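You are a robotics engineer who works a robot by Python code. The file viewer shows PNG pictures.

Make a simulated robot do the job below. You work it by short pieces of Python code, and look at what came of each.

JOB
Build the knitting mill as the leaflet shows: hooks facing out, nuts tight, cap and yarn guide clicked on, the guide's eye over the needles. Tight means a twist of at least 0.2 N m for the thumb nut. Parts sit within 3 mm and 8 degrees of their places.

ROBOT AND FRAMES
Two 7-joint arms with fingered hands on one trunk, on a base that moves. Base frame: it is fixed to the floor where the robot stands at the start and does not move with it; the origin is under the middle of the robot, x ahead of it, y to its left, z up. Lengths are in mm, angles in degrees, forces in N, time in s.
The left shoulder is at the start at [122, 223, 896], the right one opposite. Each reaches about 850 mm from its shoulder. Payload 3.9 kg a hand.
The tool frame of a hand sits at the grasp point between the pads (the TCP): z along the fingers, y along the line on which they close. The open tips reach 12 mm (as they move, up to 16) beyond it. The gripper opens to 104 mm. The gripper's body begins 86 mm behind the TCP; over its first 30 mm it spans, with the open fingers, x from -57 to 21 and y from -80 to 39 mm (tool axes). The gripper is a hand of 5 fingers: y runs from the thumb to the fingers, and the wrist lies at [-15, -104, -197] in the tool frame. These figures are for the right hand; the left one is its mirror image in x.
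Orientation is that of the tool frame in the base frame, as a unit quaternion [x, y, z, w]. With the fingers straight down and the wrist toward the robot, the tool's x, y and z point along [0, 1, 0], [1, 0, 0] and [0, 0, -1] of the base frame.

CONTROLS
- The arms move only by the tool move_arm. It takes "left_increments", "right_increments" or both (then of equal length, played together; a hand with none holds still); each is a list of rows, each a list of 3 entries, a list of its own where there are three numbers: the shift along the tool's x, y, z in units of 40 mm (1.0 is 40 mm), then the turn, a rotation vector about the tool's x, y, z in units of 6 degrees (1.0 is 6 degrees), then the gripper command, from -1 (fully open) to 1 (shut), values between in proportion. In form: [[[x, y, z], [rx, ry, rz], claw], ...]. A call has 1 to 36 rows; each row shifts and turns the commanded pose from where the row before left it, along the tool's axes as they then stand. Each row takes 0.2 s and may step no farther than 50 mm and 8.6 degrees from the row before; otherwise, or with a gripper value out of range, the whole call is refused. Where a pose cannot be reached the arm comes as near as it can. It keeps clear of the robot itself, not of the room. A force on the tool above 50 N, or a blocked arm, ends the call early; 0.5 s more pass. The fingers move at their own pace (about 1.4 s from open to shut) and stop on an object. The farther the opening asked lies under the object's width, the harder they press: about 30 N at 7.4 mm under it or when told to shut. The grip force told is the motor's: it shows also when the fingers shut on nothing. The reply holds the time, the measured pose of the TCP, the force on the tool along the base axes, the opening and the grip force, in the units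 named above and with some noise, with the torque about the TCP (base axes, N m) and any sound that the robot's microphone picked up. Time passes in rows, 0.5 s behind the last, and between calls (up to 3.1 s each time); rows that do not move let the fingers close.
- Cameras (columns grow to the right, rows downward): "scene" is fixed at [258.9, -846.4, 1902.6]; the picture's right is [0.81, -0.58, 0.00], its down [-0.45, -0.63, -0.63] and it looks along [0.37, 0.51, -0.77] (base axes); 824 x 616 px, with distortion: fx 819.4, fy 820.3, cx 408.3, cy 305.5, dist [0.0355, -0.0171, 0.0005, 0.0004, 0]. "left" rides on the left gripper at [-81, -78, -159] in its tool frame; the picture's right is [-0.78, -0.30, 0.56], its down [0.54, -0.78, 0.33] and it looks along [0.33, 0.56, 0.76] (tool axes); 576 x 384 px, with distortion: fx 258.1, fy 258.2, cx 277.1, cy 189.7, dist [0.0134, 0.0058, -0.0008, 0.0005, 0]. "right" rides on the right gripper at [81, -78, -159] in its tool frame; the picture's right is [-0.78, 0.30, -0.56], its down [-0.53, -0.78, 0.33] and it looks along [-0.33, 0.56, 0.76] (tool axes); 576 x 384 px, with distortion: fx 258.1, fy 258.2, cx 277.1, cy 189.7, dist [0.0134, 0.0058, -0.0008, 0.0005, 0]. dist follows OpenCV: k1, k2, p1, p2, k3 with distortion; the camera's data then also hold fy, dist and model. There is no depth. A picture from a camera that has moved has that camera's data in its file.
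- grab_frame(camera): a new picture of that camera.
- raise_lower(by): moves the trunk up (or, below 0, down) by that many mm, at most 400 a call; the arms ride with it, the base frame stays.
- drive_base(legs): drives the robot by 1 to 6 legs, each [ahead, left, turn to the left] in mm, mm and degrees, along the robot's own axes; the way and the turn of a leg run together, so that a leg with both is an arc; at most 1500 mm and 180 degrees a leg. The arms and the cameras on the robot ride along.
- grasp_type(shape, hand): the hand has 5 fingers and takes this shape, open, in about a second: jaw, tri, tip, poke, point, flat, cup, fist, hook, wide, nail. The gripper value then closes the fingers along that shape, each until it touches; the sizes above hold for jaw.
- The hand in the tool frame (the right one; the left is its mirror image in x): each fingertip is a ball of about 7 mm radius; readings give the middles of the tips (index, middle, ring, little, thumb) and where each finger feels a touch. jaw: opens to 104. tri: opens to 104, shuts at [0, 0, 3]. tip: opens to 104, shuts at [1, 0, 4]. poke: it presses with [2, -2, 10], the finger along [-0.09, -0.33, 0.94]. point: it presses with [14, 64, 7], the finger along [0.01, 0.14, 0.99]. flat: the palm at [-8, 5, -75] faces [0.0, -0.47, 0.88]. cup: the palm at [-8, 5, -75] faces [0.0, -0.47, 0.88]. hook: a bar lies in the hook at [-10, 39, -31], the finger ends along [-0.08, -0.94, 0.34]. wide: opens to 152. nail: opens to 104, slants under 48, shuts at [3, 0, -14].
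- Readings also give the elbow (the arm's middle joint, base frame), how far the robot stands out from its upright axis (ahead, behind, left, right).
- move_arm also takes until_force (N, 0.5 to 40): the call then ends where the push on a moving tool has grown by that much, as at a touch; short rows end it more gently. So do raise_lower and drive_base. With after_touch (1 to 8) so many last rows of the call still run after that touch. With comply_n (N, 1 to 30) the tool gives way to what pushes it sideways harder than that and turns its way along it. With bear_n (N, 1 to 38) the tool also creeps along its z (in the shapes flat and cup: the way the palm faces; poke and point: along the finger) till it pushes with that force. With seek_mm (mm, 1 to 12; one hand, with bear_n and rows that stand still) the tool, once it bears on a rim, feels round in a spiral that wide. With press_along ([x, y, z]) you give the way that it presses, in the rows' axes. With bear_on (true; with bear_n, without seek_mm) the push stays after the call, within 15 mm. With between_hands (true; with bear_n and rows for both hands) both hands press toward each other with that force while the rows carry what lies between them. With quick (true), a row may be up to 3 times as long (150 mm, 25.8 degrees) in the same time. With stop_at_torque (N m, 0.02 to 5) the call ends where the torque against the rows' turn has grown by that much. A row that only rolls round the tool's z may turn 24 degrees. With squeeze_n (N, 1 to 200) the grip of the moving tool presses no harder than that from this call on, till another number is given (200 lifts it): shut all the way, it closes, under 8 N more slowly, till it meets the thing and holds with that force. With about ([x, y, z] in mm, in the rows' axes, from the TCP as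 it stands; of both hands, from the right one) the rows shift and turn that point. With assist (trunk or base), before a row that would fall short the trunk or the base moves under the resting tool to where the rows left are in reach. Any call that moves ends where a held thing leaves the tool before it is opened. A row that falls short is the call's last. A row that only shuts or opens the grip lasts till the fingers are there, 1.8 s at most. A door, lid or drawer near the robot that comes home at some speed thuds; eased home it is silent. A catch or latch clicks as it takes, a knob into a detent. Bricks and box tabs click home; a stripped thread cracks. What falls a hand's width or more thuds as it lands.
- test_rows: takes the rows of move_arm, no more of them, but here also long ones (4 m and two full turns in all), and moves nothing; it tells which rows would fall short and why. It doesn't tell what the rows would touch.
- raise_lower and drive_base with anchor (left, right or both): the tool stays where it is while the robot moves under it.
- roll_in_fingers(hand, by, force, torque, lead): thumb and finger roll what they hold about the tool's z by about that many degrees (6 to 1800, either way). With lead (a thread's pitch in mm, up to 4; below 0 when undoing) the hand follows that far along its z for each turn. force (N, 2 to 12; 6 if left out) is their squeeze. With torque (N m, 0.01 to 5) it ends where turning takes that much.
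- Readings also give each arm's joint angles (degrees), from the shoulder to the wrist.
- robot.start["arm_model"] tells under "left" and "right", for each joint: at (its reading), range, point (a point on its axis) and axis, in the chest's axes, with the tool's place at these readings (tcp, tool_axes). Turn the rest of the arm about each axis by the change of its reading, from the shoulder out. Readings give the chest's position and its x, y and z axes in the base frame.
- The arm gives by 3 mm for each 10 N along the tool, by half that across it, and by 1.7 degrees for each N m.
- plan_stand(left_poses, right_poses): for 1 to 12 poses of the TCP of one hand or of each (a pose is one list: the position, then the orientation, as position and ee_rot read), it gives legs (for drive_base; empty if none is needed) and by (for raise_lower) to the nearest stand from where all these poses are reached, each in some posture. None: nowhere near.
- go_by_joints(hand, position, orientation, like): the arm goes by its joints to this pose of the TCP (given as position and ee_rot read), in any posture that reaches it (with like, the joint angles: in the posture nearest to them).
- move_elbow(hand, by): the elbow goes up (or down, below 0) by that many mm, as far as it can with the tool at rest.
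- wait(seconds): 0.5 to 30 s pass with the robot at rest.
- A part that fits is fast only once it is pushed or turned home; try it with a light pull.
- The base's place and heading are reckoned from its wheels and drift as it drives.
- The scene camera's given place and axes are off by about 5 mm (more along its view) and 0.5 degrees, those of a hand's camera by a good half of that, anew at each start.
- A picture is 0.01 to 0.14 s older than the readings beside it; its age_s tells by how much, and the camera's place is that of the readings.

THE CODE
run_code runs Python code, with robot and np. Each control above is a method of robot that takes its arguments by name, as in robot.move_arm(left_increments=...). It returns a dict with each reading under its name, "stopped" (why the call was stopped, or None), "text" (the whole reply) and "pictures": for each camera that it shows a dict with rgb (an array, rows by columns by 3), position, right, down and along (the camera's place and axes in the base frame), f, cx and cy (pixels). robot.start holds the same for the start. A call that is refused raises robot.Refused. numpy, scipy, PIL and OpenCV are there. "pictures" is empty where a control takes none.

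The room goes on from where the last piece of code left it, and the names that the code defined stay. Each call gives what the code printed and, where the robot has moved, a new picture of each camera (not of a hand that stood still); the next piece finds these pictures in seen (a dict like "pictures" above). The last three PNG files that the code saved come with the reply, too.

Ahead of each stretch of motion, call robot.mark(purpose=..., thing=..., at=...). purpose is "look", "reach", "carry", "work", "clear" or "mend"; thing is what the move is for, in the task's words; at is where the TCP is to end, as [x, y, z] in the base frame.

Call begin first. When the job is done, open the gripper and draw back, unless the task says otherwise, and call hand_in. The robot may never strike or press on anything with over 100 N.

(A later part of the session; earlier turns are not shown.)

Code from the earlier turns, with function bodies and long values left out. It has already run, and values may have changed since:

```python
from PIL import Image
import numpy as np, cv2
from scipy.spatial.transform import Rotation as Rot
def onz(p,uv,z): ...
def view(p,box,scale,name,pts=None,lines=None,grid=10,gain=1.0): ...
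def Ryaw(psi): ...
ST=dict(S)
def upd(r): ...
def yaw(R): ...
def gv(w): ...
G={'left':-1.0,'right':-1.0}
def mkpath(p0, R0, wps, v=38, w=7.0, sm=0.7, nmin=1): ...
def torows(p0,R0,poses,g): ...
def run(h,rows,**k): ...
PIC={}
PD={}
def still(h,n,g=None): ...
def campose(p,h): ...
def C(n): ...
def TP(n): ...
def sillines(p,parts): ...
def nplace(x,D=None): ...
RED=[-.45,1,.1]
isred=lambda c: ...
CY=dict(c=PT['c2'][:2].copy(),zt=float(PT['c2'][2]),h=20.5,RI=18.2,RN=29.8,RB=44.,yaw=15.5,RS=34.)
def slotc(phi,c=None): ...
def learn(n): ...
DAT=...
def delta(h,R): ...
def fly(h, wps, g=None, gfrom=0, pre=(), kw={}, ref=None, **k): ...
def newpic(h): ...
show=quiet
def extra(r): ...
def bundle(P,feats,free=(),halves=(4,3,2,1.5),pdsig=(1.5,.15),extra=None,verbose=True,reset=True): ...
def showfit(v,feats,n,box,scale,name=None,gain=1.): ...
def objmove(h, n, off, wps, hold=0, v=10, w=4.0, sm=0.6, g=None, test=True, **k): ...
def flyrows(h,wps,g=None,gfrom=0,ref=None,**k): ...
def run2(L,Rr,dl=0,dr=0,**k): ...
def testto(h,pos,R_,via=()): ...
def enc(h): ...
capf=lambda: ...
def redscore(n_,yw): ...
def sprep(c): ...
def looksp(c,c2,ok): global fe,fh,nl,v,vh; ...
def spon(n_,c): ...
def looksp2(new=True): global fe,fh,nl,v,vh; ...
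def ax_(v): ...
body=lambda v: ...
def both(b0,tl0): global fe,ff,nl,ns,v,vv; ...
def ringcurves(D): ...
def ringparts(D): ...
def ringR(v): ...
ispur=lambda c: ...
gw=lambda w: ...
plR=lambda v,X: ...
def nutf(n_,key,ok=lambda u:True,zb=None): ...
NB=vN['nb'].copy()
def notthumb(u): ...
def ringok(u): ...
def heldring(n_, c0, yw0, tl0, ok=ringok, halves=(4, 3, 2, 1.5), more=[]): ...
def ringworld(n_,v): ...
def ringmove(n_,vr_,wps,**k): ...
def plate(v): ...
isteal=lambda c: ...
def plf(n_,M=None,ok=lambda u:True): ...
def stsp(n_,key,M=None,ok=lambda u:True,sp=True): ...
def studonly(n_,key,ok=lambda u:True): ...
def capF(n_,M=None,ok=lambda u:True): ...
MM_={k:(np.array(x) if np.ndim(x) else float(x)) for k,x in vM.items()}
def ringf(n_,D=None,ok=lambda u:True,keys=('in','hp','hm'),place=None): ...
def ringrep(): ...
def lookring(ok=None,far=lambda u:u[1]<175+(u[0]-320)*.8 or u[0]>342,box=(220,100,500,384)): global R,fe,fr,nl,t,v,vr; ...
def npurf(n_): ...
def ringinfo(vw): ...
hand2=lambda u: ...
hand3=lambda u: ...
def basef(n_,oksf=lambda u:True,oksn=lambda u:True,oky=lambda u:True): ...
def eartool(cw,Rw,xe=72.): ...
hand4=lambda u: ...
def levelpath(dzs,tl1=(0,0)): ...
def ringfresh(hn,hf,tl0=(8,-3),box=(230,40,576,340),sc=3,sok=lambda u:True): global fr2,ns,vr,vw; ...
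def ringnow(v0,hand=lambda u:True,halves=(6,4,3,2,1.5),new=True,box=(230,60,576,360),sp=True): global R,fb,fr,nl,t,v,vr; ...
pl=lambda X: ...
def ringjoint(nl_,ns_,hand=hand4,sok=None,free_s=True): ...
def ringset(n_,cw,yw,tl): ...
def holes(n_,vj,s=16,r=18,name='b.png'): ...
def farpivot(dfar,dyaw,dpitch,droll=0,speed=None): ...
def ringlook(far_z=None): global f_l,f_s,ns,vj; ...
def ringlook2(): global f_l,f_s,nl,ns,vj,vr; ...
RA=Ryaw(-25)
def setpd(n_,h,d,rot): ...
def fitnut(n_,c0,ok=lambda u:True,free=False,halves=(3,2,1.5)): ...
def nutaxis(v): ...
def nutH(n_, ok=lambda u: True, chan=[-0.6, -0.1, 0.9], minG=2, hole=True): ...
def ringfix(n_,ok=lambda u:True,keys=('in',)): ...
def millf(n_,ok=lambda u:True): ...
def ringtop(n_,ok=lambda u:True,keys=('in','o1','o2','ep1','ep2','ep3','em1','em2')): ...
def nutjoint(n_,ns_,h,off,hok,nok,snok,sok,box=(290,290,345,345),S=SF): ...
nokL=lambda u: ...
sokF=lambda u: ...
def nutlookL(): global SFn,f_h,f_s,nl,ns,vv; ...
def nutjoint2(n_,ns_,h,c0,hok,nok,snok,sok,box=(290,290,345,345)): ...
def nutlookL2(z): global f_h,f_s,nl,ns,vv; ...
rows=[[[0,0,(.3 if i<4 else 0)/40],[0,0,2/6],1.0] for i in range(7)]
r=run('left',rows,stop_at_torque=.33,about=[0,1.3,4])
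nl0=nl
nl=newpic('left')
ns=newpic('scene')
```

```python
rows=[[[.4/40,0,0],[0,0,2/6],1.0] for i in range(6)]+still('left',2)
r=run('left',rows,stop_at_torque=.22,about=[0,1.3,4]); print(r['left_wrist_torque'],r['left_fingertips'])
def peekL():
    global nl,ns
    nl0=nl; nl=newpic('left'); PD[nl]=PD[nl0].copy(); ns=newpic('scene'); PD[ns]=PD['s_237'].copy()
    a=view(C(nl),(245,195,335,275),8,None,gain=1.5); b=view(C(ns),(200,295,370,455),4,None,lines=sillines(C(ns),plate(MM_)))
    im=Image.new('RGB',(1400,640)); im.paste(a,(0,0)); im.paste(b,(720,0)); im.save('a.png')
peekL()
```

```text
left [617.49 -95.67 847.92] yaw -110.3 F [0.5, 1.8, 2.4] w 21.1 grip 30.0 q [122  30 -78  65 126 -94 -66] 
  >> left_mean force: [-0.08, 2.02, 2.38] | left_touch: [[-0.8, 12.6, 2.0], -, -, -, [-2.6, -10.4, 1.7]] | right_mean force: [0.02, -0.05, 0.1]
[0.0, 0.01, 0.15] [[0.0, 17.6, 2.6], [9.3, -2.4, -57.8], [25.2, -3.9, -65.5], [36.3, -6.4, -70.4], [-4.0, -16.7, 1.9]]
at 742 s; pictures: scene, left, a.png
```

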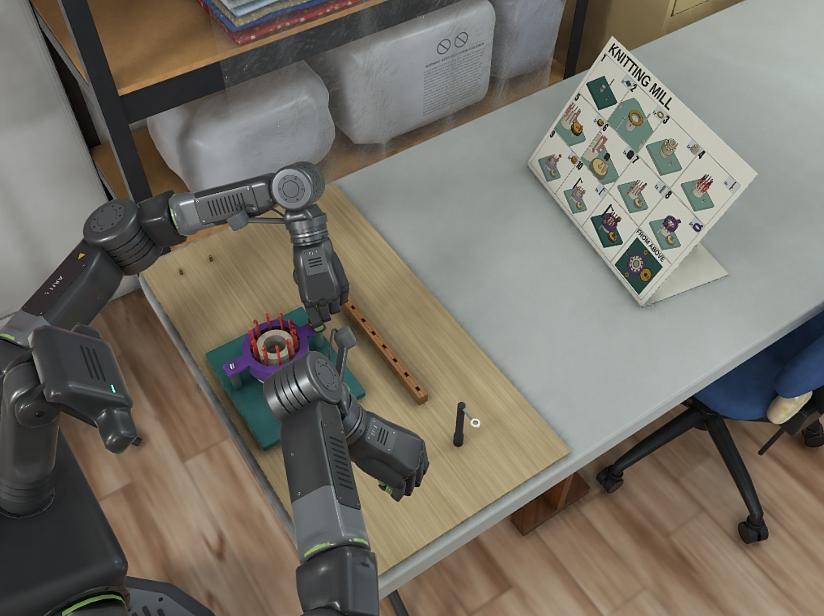

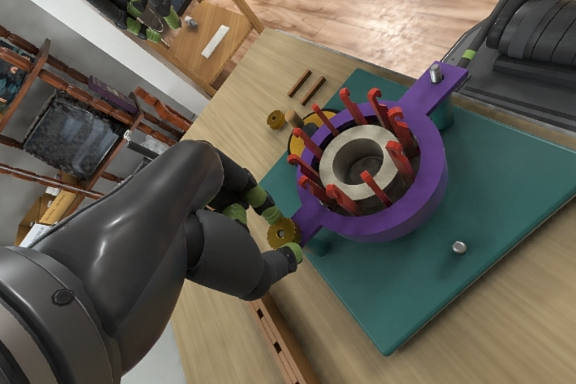

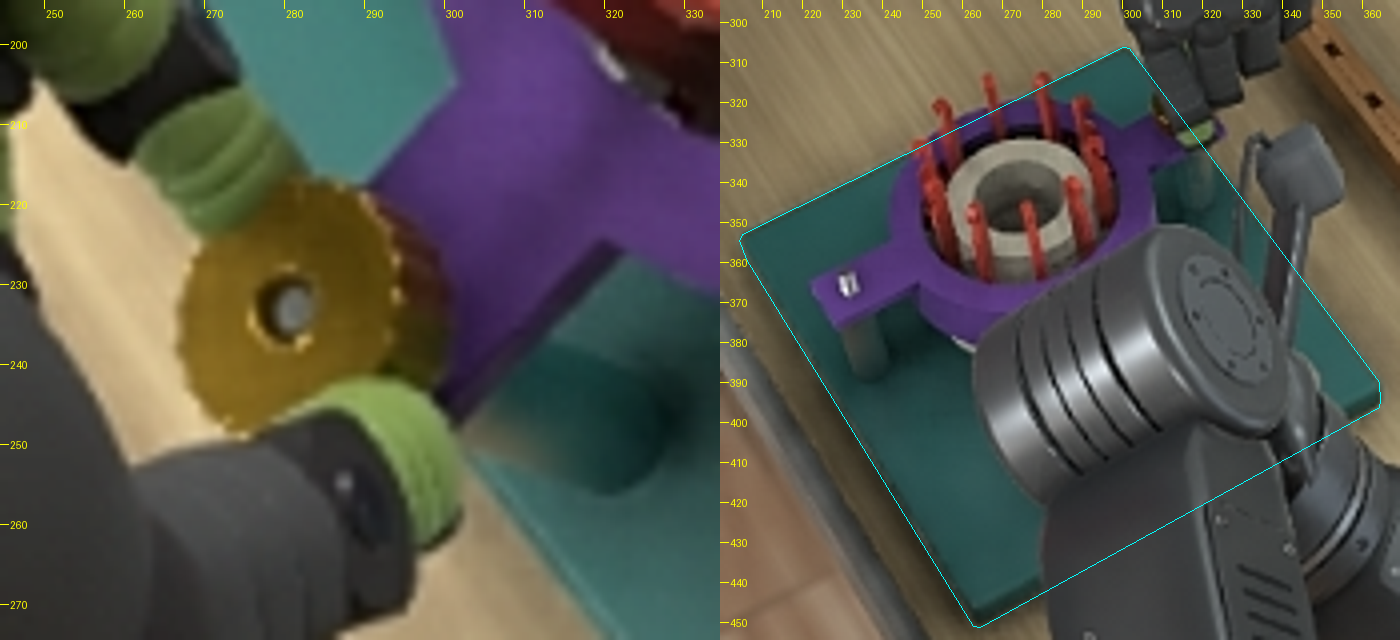

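```python
rows=[[[.15/40,-.03/40,0],[0,0,2/6],1.0] for i in range(12)]+still('left',2)
print(robot.test_rows(left_increments=rows)['text'])
r=run('left',rows,stop_at_torque=.14,about=[-1.5,1.3,4]); print(r['left_wrist_torque'],r['left_fingertips'])
peekL()
print([robot.grab_frame(camera='left').get('left_wrist_torque') for _ in range(3)])
```

```text
every row is in reach
left fingertips at the last pose, as now bent (base frame): [[606.0, -108.0, 842.0], [625.0, -99.0, 903.0], [638.0, -109.0, 911.0], [648.0, -116.0, 916.0], [626.0, -81.0, 843.0]]
left [617.04 -96.34 847.92] yaw -133.6 F [-2.5, -0.1, 0.8] w 22.1 grip 30.4 q [ 121   20  -76   51  125 -111  -88] stopped in row 13 (left hand): the torque grew by the amount asked; the commanded pose is now the measured one
  >> left_touch: [[-2.2, 12.8, 3.2], -, -, -, [0.9, -12.4, 1.3]]
[0.0, 0.03, 0.35] [[-1.7, 16.4, 2.9], [9.3, -2.4, -57.8], [25.2, -3.9, -65.5], [36.3, -6.4, -70.4], [1.1, -16.8, 1.9]]
[None, None, None]
at 746 s; pictures: scene, left, a.png
```

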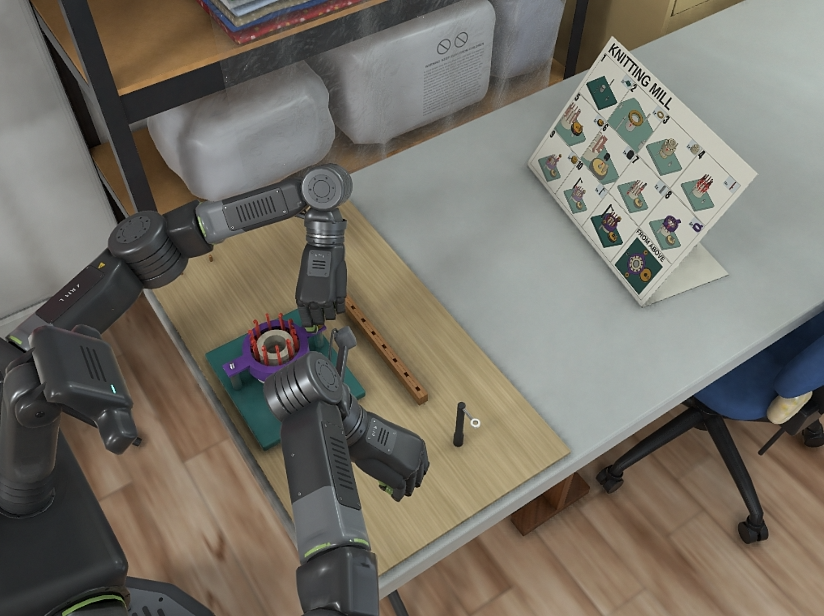

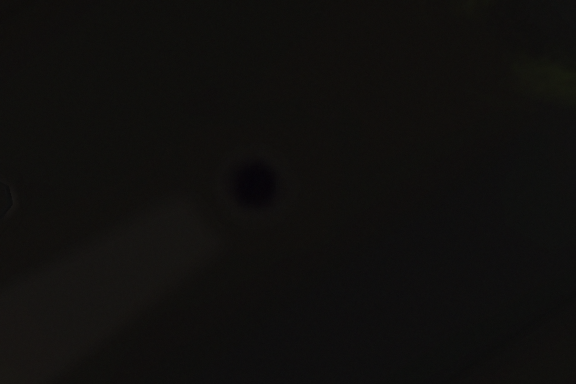

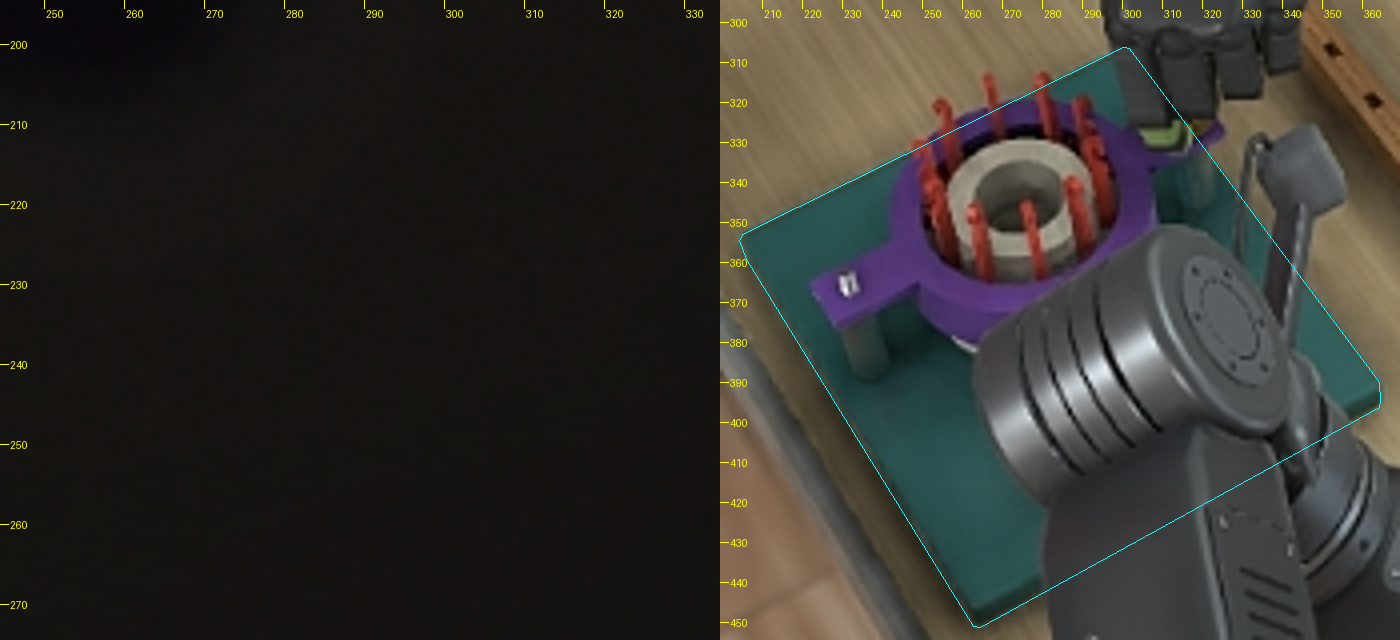

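```python
robot.mark(purpose='clear',thing='thumb nut',at=[582,-77,897])
r=run('left',still('left',2,gv(40)))
assert ST['left_gripper_width']>34
t0,R0=enc('left'); d=np.array([5,-.6,1.3]); DAT.append(('left',Ryaw(-88),d)); DAT.append(('left',Ryaw(-130),d))
r=fly('left',[(t0+d+[1,0,24],R0,12),(t0+d+[0,3,50],Ryaw(-118)),([586,-74,897],Ryaw(-90))],v=18,w=7)
nl=newpic('left'); ns=newpic('scene'); PD[ns]=PD['s_237'].copy()
```

```text
left [617.33 -97.18 847.61] yaw -134.1 F [-0.6, -0.1, -0.2] w 40.3 grip 0.1 q [ 121   20  -76   50  125 -111  -89] 
  >> left_mean force: [-0.58, -0.1, 0.38] | right_mean force: [-0.04, -0.19, 0.14]
left [583.39 -76.78 892.88] yaw -90.5 F [-0.5, -0.9, 0.6] w 40.5 grip 0.0 q [126  40 -76  82 122 -86 -41]
at 751 s; pictures: scene, left
```

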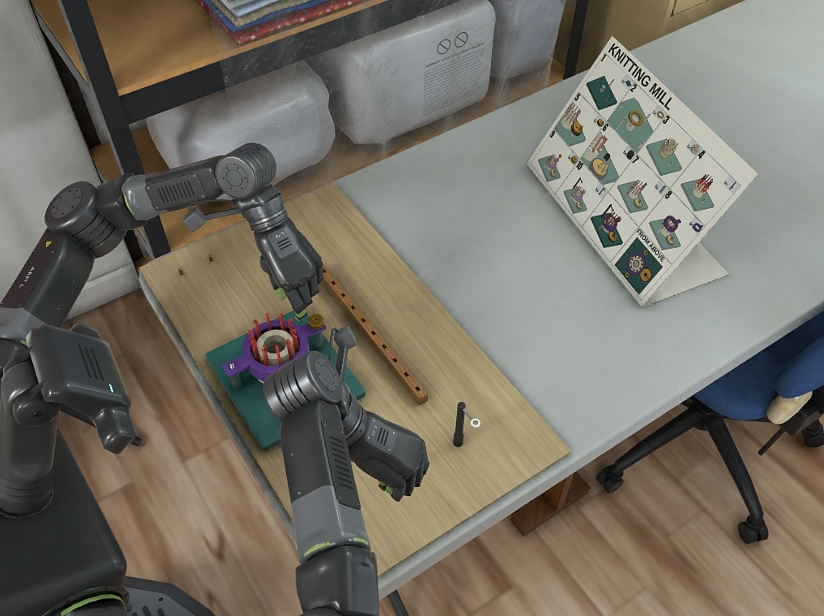

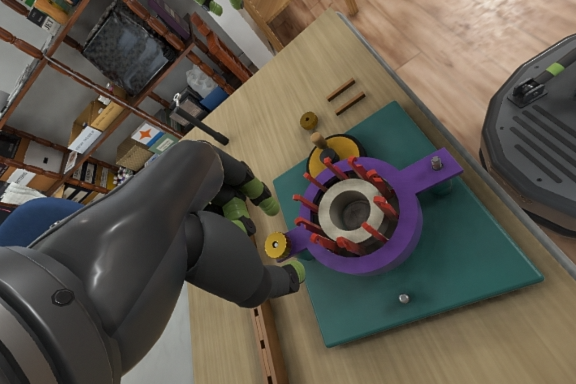

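```python
setpd(nl,'left',np.array([5,-.6,1.5]),[.5,-.7,0.1])
MP=dict(cy=([543.45,-87.85],.2),rc=([543.65,-88.4],.2),ry=(177.85,.2))
fm=millf(nl,lambda u:u[0]>296 or u[1]<225 and u[0]>282)
v=bundle(MP,fm,free=[nl],halves=(8,6,4,3,2,1.5),pdsig=(6,.6),reset=False); t,R=TP(nl); print(t,t-enc('left')[0],R[:,2])
CY['c']=v['cy'].copy()
def needlefit(n_,y0,box,sc,name='a.png'):
    def nd(v):
        out=[]
        for k in range(10):
            ph=v['y']+36*k; out+=[b[b[:,2]>838] if (b[:,2]>838).sum()>3 else None for b in [np.c_[b[:,:2],np.maximum(b[:,2],838.1)] for b in nplace(np.r_[slotc(ph)[:2],CY['zt']-CY['h']+55+v['dz'][k],ph,0,0]) if b[:,2].max()>840]]
        return out
    fe=[dict(n=n_,kind='s',t='nd',f=nd,chan=RED,minG=3,inside=isred,step=1.5)]
    vv=bundle(dict(y=(y0,3),dz=(np.zeros(10),1.5)),fe,halves=(2.5,2,1.5)); showfit(vv,fe,n_,box,sc,name,gain=1.3); return vv
vy=needlefit(nl,217.5,(280,140,440,290),6.5)
```

```text
cy [543.39 -87.89] +- [0.14 0.13]
   rc [543.43 -88.29] +- [0.13 0.11]
   ry 177.86 +- 0.09
   pd l_245 [-6.11  0.33  1.11  0.6  -0.38  0.1 ]
   feats [('l_245', 'plate', 43, 0.13), ('l_245', 'cI', 45, 0.13), ('l_245', 'sil', 160, 0.26), ('l_245', 'in', 65, 0.22)]
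[588.46 -73.11 894.24] [ 4.66 -1.05  1.65] [-0.    0.01 -1.  ]
   y 217.63 +- 0.05
   dz [ 0.79 -0.45 -0.28  0.3   1.19  1.69  0.84 -0.14  1.15 -0.16] +- [0.31 0.29 0.39 0.3  0.28 0.35 0.39 0.41 0.37 0.35]
   feats [('l_245', 'nd', 282, 0.46)]
at 751 s; pictures: a.png
```

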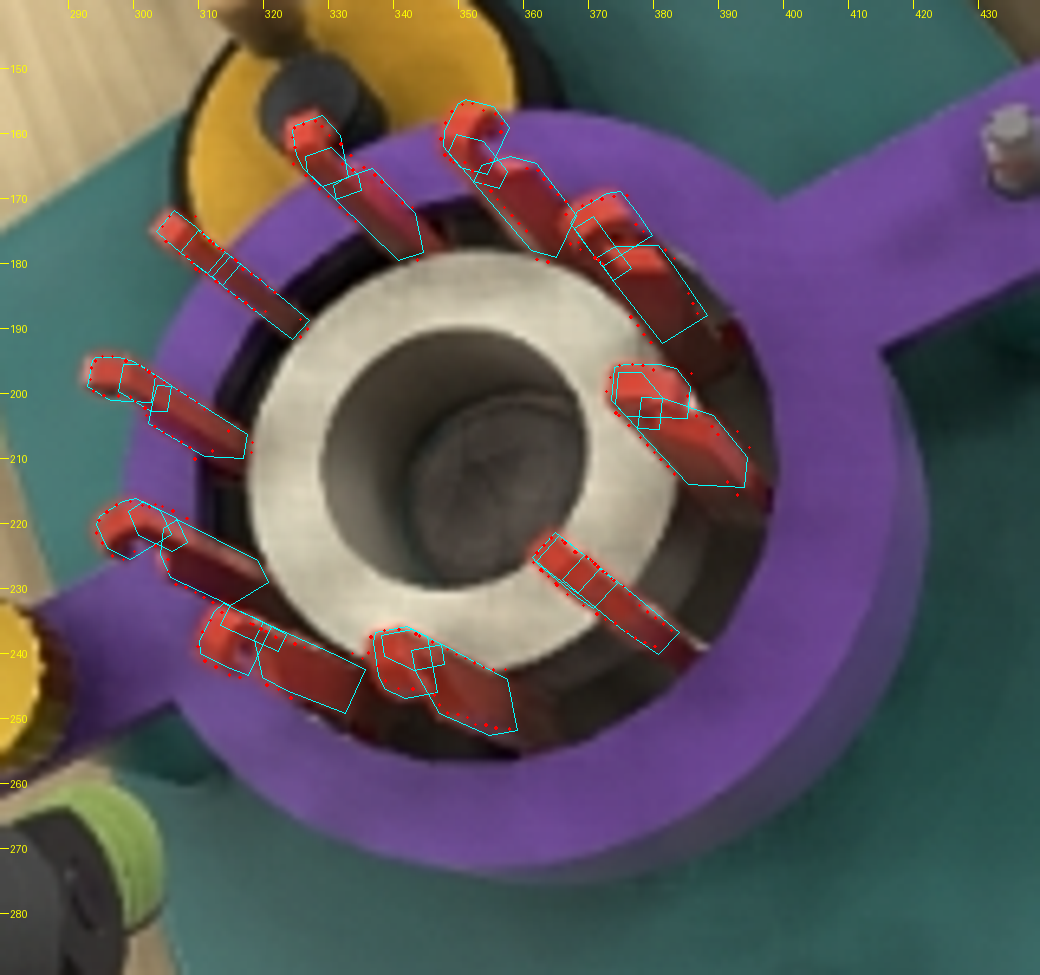

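```python
for k in ('l_219','l_221','l_222','l_223'): print(k,k in PIC)
view(PIC['l_221'],(140,0,220,70),14,'a.png',gain=1.4)
```

```text
l_219 True
l_221 True
l_222 False
l_223 True
at 751 s; pictures: a.png
```

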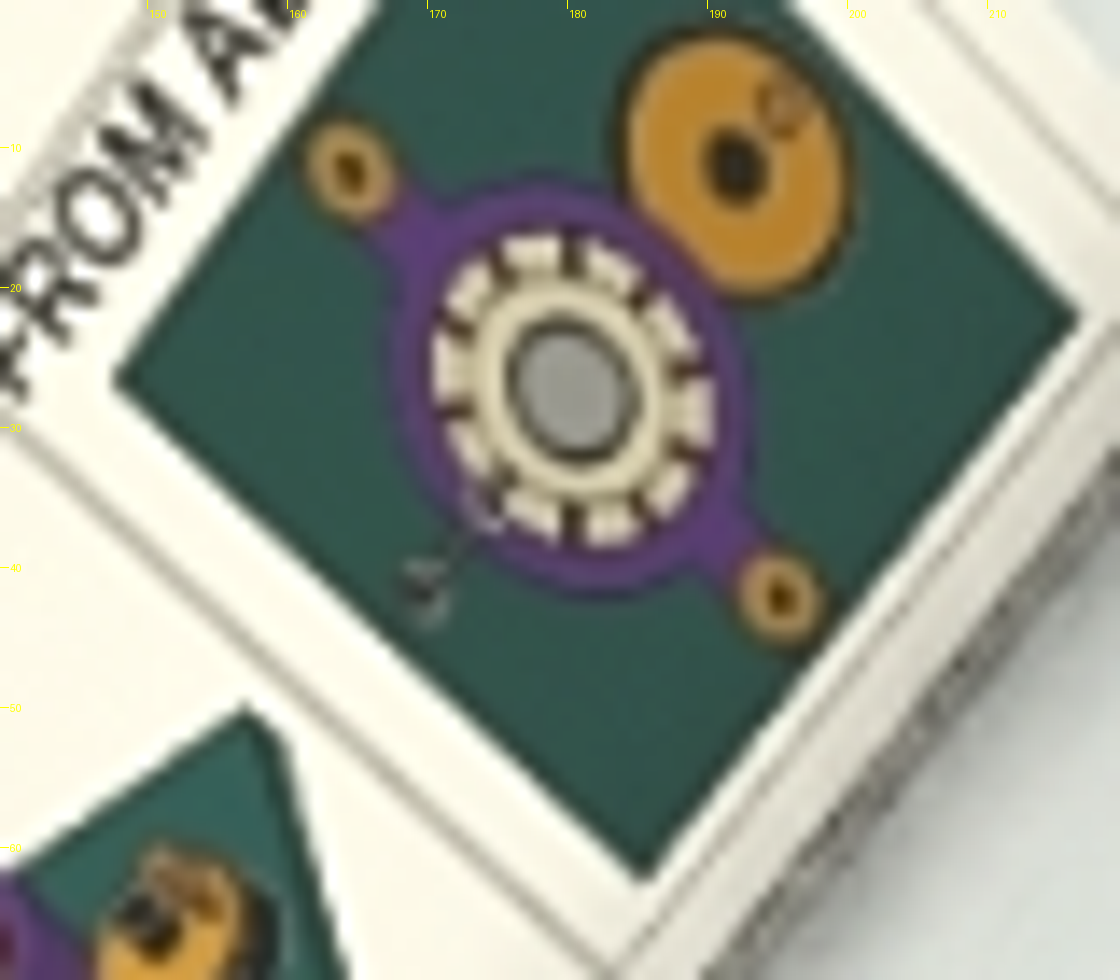

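```python
cy=v['cy'].copy(); P=lambda a,Rr,z:np.r_[cy+Rr*np.array([np.cos(np.radians(a)),np.sin(np.radians(a))]),z]
offI=np.array(ST['left_fingertips'][0],float)+[0,1.2,.5]; print(offI,t+R@offI,P(-16,40.5,871.5))
Rn_=Ryaw(-90)
robot.mark(purpose='mend',thing='cylinder',at=(P(6.3,40,871.5)-Rn_@offI).tolist())
r=objmove('left',nl,offI,[(P(-16,41.5,881),Rn_,5),(P(-15.5,40.5,871.5),Rn_,3),(P(-9,40,871.5),Rn_,2),(P(-1,40,871.5),Rn_,1.4),(P(6.0,40,871.5),Rn_,1.2)],until_force=4)
n0=nl; nl=newpic('left'); PD[nl]=PD[n0].copy()
fm=millf(nl,lambda u:u[0]>300)
v=bundle(MP,fm,free=[nl],halves=(6,4,3,2,1.5),pdsig=(6,.6),reset=False); t,R=TP(nl); b=t+R@offI; print(b,np.hypot(*(b[:2]-cy)),np.degrees(np.arctan2(*(b[:2]-cy)[::-1])))
ys=np.arange(214,250,1.); s=[redscore(nl,y) for y in ys]; y0=ys[np.argmax(s)]; print(y0)
vy=needlefit(nl,y0,(250,130,430,290),6)
```

```text
[-0.2 27.4  4.4] [ 588.45 -100.46  889.53] [582.32 -99.05 871.5 ]
left [579.12 -61.45 874.69] yaw -90.6 F [0.4, -1.2, -0.6] w 39.8 grip 0.0 q [123  44 -75  85 122 -85 -42] 
  >> left_touch: [[-1.5, 20.9, 3.9], -, -, -, -]
   cy [543.38 -87.73] +- [0.15 0.16]
   rc [543.54 -88.36] +- [0.14 0.14]
   ry 178.8 +- 0.14
   pd l_247 [-6.52 -0.45  0.93  0.52 -0.82  0.2 ]
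   feats [('l_247', 'plate', 23, 0.1), ('l_247', 'cI', 38, 0.1), ('l_247', 'sil', 135, 0.26), ('l_247', 'in', 53, 0.25)]
[582.43 -85.56 871.54] 39.109189959523135 3.4207671801352184
230.0
   y 229.56 +- 0.05
   dz [ 0.01  2.81  0.09  0.78  2.89  0.76 -1.16 -0.35  1.79  1.01] +- [0.24 0.33 0.32 0.27 0.36 0.5  0.29 0.3  0.33 0.21]
   feats [('l_247', 'nd', 307, 0.4)]
at 755 s; pictures: scene, left, a.png
```

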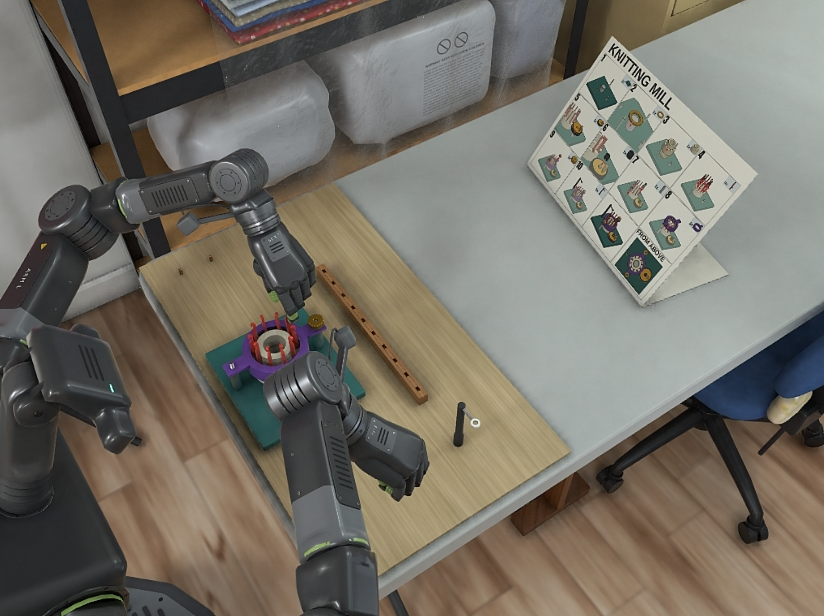

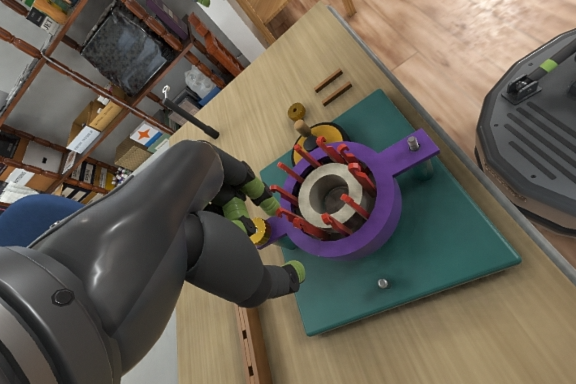

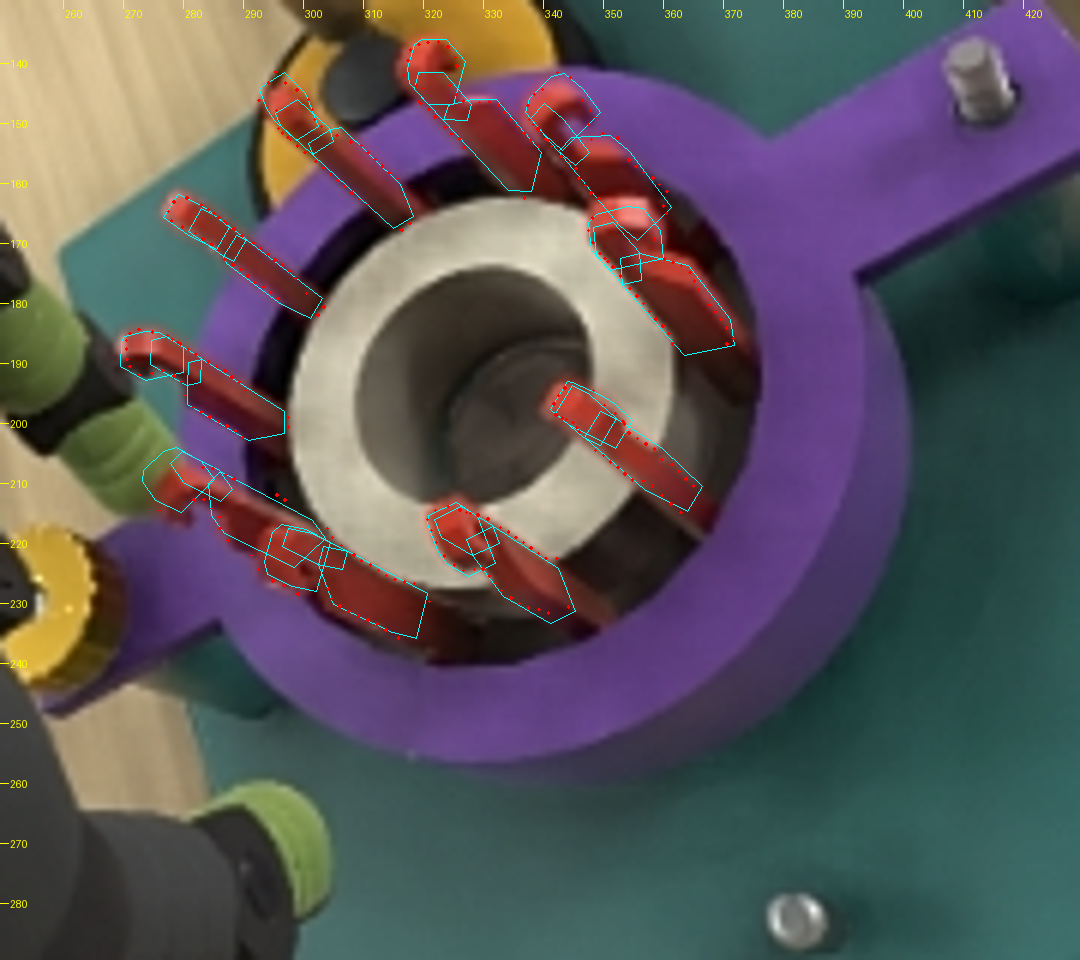

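```python
last=None
for k,p in PIC.items():
    if p['cam']=='left':
        t_,R_=campose(p,'left')
        if last is None or np.linalg.norm(t_-last)>60: print(k,t_.round(),round(yaw(R_)),R_[:,2].round(2),end=' | '); last=t_
print()
for psi in (-50,-70,-90):
    print(psi,testto('right',[545,-271,775],Ryaw(psi),via=[(np.array([545,-275,830.]),Ryaw(psi))]))
for psi in (-50,-70,-90,-110,-120,-130):
    print('stud',psi,testto('right',[465,-83,848],Ryaw(psi),via=[(np.array([470,-200,890.]),Ryaw(-60)),(np.array([465,-83,880.]),Ryaw(-60))]))
print([(round(yaw(Rr)),d.round(1)) for h,Rr,d in DAT if h=='right'][-12:])
```

```text
l0 [ 599.  135. 1022.] 0 [-0.  0. -1.] | l1 [ 599.  -80. 1023.] 0 [-0.  0. -1.] | l2 [712.  41. 871.] -2 [ 0.   -0.01 -1.  ] | l5 [712.  44. 934.] -3 [-0.01  0.   -1.  ] | l6 [ 563. -116.  927.] 38 [ 0.05  0.03 -1.  ] | l_11 [710.  12. 841.] -3 [ 0. -0. -1.] | l_13 [ 538. -126.  926.] 0 [ 0.04 -0.   -1.  ] | l_23 [710. -22. 841.] -2 [-0. -0. -1.] | l_25 [ 516. -115.  925.] -37 [ 0.03 -0.03 -1.  ] | l_31 [706. -59. 842.] -3 [-0.   -0.01 -1.  ] | l_33 [502. -94. 924.] -73 [ 0.02 -0.04 -1.  ] | l_37 [ 558. -114.  876.] 37 [ 0.08  0.07 -0.99] | l_38 [704. -88. 842.] -2 [ 0.  0. -1.] | l_40 [ 534. -125.  924.] -6 [ 0.07 -0.01 -1.  ] | l_45 [ 706. -125.  842.] -2 [ 0. -0. -1.] | l_47 [ 516. -115.  924.] -39 [ 0.05 -0.05 -1.  ] | l_52 [ 705. -159.  843.] -3 [ 0.  0. -1.] | l_54 [504. -98. 925.] -73 [ 0.02 -0.06 -1.  ] | l_58 [ 561. -113.  876.] 37 [ 0.08  0.06 -0.99] | l_59 [ 701. -193.  841.] -2 [-0. -0. -1.] | l_61 [ 537. -123.  925.] -5 [ 0.07 -0.   -1.  ] | l_69 [ 698. -225.  842.] -3 [-0.  0. -1.] | l_71 [ 516. -113.  926.] -40 [ 0.06 -0.05 -1.  ] | l_75 [ 700. -261.  842.] -3 [-0. -0. -1.] | l_77 [503. -95. 921.] -75 [ 0.02 -0.06 -1.  ] | l_86 [774. 130.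 865.] -26 [ 0.  0. -1.] | l_87 [777. 129. 800.] -25 [-0.  0. -1.] | l_89 [ 536. -192.  859.] -2 [-0.01 -0.01 -1.  ] | l_93 [564. 206. 860.] -80 [-0. -0. -1.] | l_102 [478.  61. 946.] 0 [ 0. -0. -1.] | l_104 [ 483. -559.  947.] 1 [ 0.  0. -1.] | l_106 [ 385. -657.  596.] -29 [ 0.39  0.21 -0.9 ] | l_107 [1132. -529.  114.] 82 [-0.04 -0.24 -0.97] | l_108 [1191. -491.  114.] 82 [-0.04 -0.24 -0.97] | l_109 [1244. -451.   63.] 86 [-0.01 -0.17 -0.99] | l_115 [1195. -492.  126.] 84 [-0.03 -0.24 -0.97] | l_116 [ 119. -494.  125.] 85 [-0.03 -0.24 -0.97] | l_117 [ 473. -561.  929.] 0 [-0.    0.42 -0.91] | l_118 [ 562. -370.  800.] -1 [ 0.01  0.96 -0.29] | l_125 [ 469. -157.  803.] 75 [ 0.91 -0.24 -0.35] | l_129 [508.  98. 966.] -21 [ 0.  0. -1.] | l_159 [505. 209. 827.] 25 [-0. -0. -1.] | l_162 [461. -92. 895.] 54 [ 0.07  0.07 -1.  ] | l_165 [462. -87. 819.] 54 [ 0.07  0.09 -0.99] | l_166 [567. 200. 825.] -26 [-0.  0. -1.] | l_169 [616. -91. 896.] -75 [ 0.01 -0.05 -1.  ] | l_177 [617. -94. 814.] -76 [-0.02 -0.09 -1.  ] | l_179 [777. -26. 819.] -59 [-0.  0. -1.] | l_183 [539. -93. 897.] 32 [-0.01 -0.01 -1.  ] | l_192 [ 611. -103.  893.] -88 [-0.01  0.33 -0.94] | l_217 [611. -97. 833.] -94 [-0.11  0.02 -0.99] | l_219 [ 811. -158.  807.] -26 [-0.  0. -1.] | l_224 [613. -91. 866.] -83 [ 0.01 -0.   -1.  ] | 
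-50 every row is in reach
-70 every row is in reach
-90 every row is in reach
stud -50 right hand would fall short: row 2, 3 (row 2: the arm would meet the robot's body; short by 19.0 mm and 0.0 degrees; the last pose is in reach with the trunk moved by 50.0 mm; with assist the robot looks for a place from which the rows are in reach)
stud -70 right hand would fall short: row 2, 3 (row 2: the arm would meet the robot's body; short by 19.0 mm and 0.0 degrees; the last pose is in reach with the trunk moved by 150.0 mm; with assist the robot looks for a place from which the rows are in reach)
stud -90 right hand would fall short: row 2, 3 (row 2: the arm would meet the robot's body; short by 19.0 mm and 0.0 degrees; no clear posture reaches the last pose from here; it does with the base 71.0 mm ahead and 71.0 to the left; it does with the tool turned by [15.0, 0.0, 0.0] degrees about the base axes; with assist the robot looks for a place from which the rows are in reach)
stud -110 right hand would fall short: row 2, 3 (row 2: the arm would meet the robot's body; short by 19.0 mm and 0.0 degrees; no clear posture reaches the last pose from here; it does with the base 71.0 mm ahead and 71.0 to the left; it does with the tool turned by [14.0, -5.0, 0.0] degrees about the base axes; with assist the robot looks for a place from which the rows are in reach)
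stud -120 right hand would fall short: row 2, 3 (row 2: the arm would meet the robot's body; short by 19.0 mm and 0.0 degrees; no clear posture reaches the last pose from here; it does with the base 71.0 mm ahead and 71.0 to the left; it does with the tool turned by [13.0, -8.0, 0.0] degrees about the base axes; with assist the robot looks for a place from which the rows are in reach)
stud -130 right hand would fall short: row 2, 3 (row 2: the arm would meet the robot's body; short by 19.0 mm and 0.0 degrees; no clear posture reaches the last pose from here; it does with the base 71.0 mm ahead and 71.0 to the left; it does with the tool turned by [11.0, -10.0, 0.0] degrees about the base axes; with assist the robot looks for a place from which the rows are in reach)
[(-13, array([ 0.7, -3.1,  0.6])), (-13, array([ 2.4, -3.6, -1.3])), (5, array([ 1.6, -4.7,  2.2])), (9, array([ 2.1, -4. ,  2.2])), (-59, array([ 3.3, -1.7,  0.9])), (10, array([ 4.2, -3.9,  1.5])), (10, array([ 3.3, -4.2,  1.6])), (48, array([ 4.9, -4.6,  2.4])), (10, array([ 3.1, -3.6,  2.6])), (10, array([ 3. , -3.4,  2. ]))]
at 755 s; pictures: scene
```

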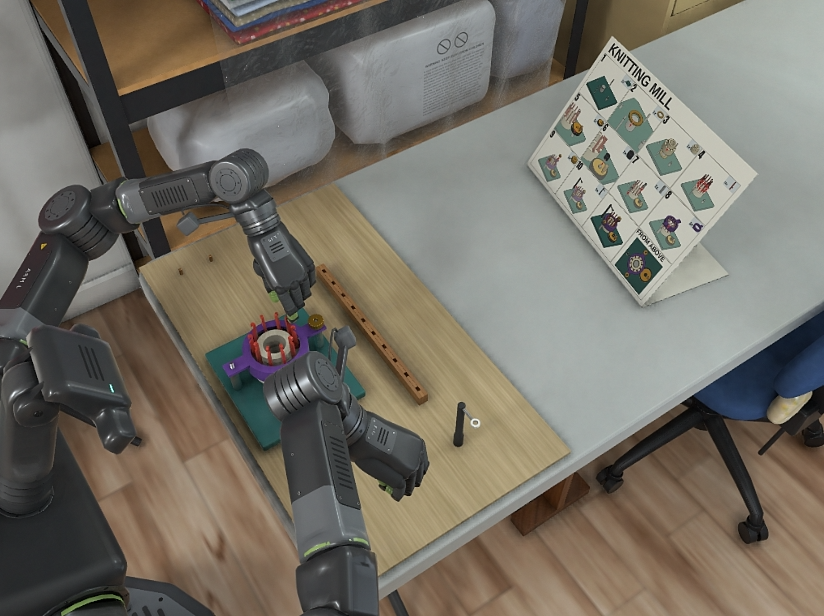

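```python
for psi in (40,55,65,75,85,95):
    print('L stud',psi,testto('left',[462,-85,848],Ryaw(psi),via=[(np.array([560,-70,930.]),Ryaw(-60)),(np.array([500,-70,930.]),Ryaw(0)),(np.array([462,-85,890.]),Ryaw(min(psi,55))),(np.array([462,-85,848.]),Ryaw(min(psi,55)))]))
for psi in (-60,-30,0,30,55):
    print('L nut',psi,testto('left',[541,-271,773],Ryaw(psi),via=[(np.array([570,-100,930.]),Ryaw(-70)),(np.array([541,-271,880.]),Ryaw(psi))]))
def q_(R_): return Rot.from_matrix(R_).as_quat().tolist()
for psi in (-45,-60,-75,-90):
    print('R stud',psi,robot.plan_stand(right_poses=[[462,-85,848]+q_(Ryaw(psi))])['text'].replace('\n',' '))
```

```text
L stud 40 every row is in reach
L stud 55 every row is in reach
L stud 65 every row is in reach
L stud 75 every row is in reach
L stud 85 every row is in reach
L stud 95 every row is in reach
L nut -60 every row is in reach
L nut -30 every row is in reach
L nut 0 every row is in reach
L nut 30 left hand would fall short: row 2, 3 (row 2: the arm would meet the other arm; short by 18.0 mm and 10.0 degrees; another posture of the arm reaches the last pose; with assist the robot looks for a place from which the rows are in reach)
L nut 55 left hand would fall short: row 2, 3 (row 2: the arm would meet the other arm; short by 37.0 mm and 26.0 degrees; another posture of the arm reaches the last pose; with assist the robot looks for a place from which the rows are in reach)
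R stud -45 legs: [[0.0, 75.0, 0.0]] by: 0.0
R stud -60 legs: [[0.0, 75.0, 0.0]] by: 0.0
R stud -75 legs: [[0.0, 75.0, 0.0]] by: 0.0
R stud -90 legs: [[75.0, 75.0, 0.0]] by: 0.0
at 755 s; pictures: scene
```

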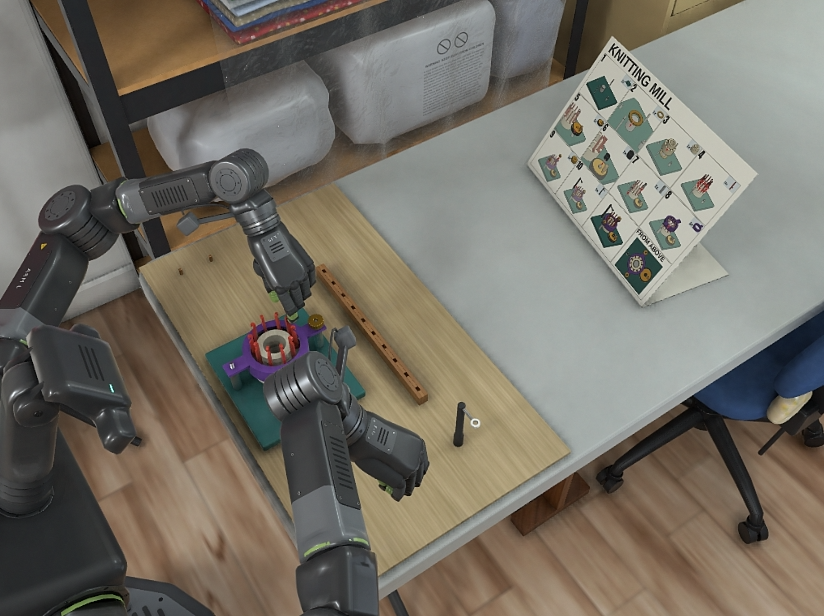

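```python
t,R=TP(nl); learn(nl)
robot.mark(purpose='reach',thing='thumb nut',at=[541,-275,808])
# the last bit of the nudge, then out and up from the hook
ps=mkpath(t,R,[(t+[0,1.8,0],R,.9),(t+[3,1.2,3],R,3),(t+[7,0,24],R,10)],sm=.4)
L1=torows(t,R,ps,G['left'])
t1=ps[-1][0]; dl_=t-enc('left')[0]; dB=delta('left',RA)
ps2=mkpath(t1,R,[(np.array([590,-130,905.]),Ryaw(-72)),(np.array([566,-235,885.])+dl_-dB,Ryaw(-40)),(np.array([545,-271,840.])+dl_-dB,RA),(np.array([544.3,-271,808.])+dl_-dB,RA,20)],v=32,w=7)
L2=torows(t1,R,ps2,G['left'])
RG=Ryaw(12)
Rr=flyrows('right',[([620,-420,915],Ryaw(-20)),([706,-395,915],RG)],v=30,w=7,g=gv(34))
print(len(L1),len(L2),len(Rr))
r=run2(L1+L2,Rr)
nl=newpic('left'); nr=newpic('right'); ns=newpic('scene'); PD[ns]=PD['s_237'].copy()
```

```text
7 13 11
left [ 541.32 -273.6   809.93] yaw -26.1 F [0.6, -0.3, 0.9] w 38.6 grip 0.0 q [ 139   17 -100  108   78  -66   72] 
right [ 701.63 -394.92  913.49] yaw 11.4 F [0.9, 0.7, 0.1] w 30.3 grip 0.1 q [ 138   35  -93   75  -91   74 -150]
at 760 s; pictures: scene, right, left
```

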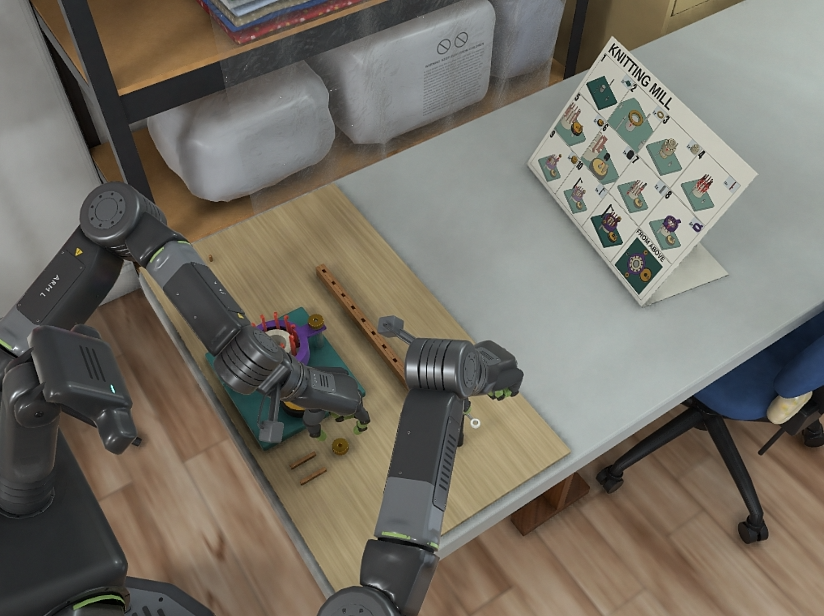

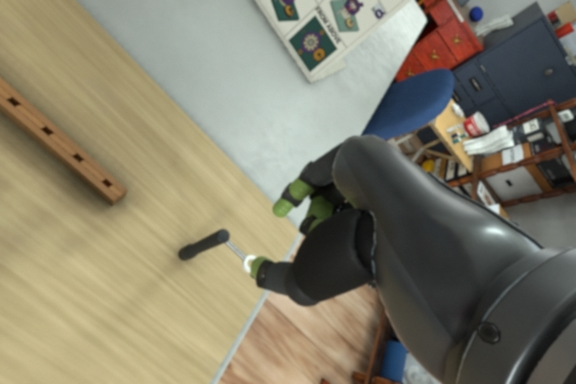

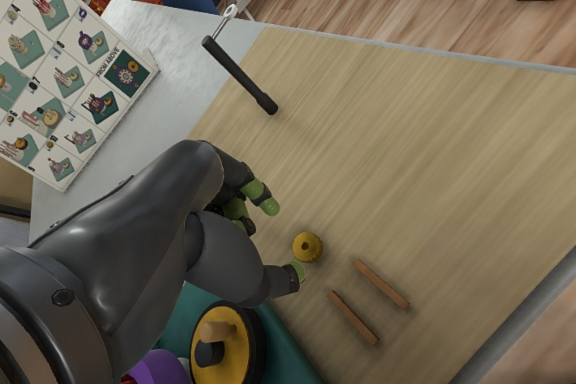

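```python
dL=np.array([2.2,0,2.5]); setpd(nl,'left',dL,[.5,-.3,0])
v,fe=fitnut(nl,onz(C(nl),np.array([[306.,245.]]),775.2)[:2],ok=lambda u:u[1]<261); v2,_=fitnut(nl,v['na'],ok=lambda u:u[1]<261,free=True)
showfit(v,fe,nl,(280,218,340,278),12,'b.png',gain=1.5)
nb=v['na'].copy(); print(nb,NB)
PINl=np.array([-.2,1.4,3.9])
robot.mark(purpose='reach',thing='thumb nut',at=[541,-273,773])
r=objmove('left',nl,PINl,[(np.r_[nb,792],RA,8),(np.r_[nb,771.2],RA,6)],g=gv(38),hold=0,until_force=4)
nl=newpic('left'); setpd(nl,'left',dL,[.5,-.3,0])
v,fe=fitnut(nl,nb,halves=(4,3,2,1.5)); v2,_=fitnut(nl,v['na'],free=True); showfit(v,fe,nl,(240,190,330,290),9,'a.png',gain=1.5)
ns=newpic('scene'); PD[ns]=PD['s_237'].copy(); view(C(ns),(305,415,375,470),14,'c.png',gain=1.4)
```

```text
nut [ 542.79 -270.21] 766.0 in tool [-1.58 -1.53 40.62] [56, 16]
nut [ 542.66 -270.25] 766.24 in tool [-1.68 -1.63 40.38] [56, 16]
[ 542.79 -270.21] [ 544.82 -271.27]
left [ 536.6  -273.66  773.64] yaw -25.7 F [-0.6, 0.1, 0.4] w 37.0 grip 0.1 q [ 136   16 -102  110   72  -66   77] 
nut [ 541.64 -270.86] 766.0 in tool [-0.27  2.08  3.77] [75, 16]
nut [ 542.65 -270.48] 764.49 in tool [0.5  2.84 5.28] [74, 16]
at 762 s; pictures: scene, left, b.png, a.png, c.png
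```

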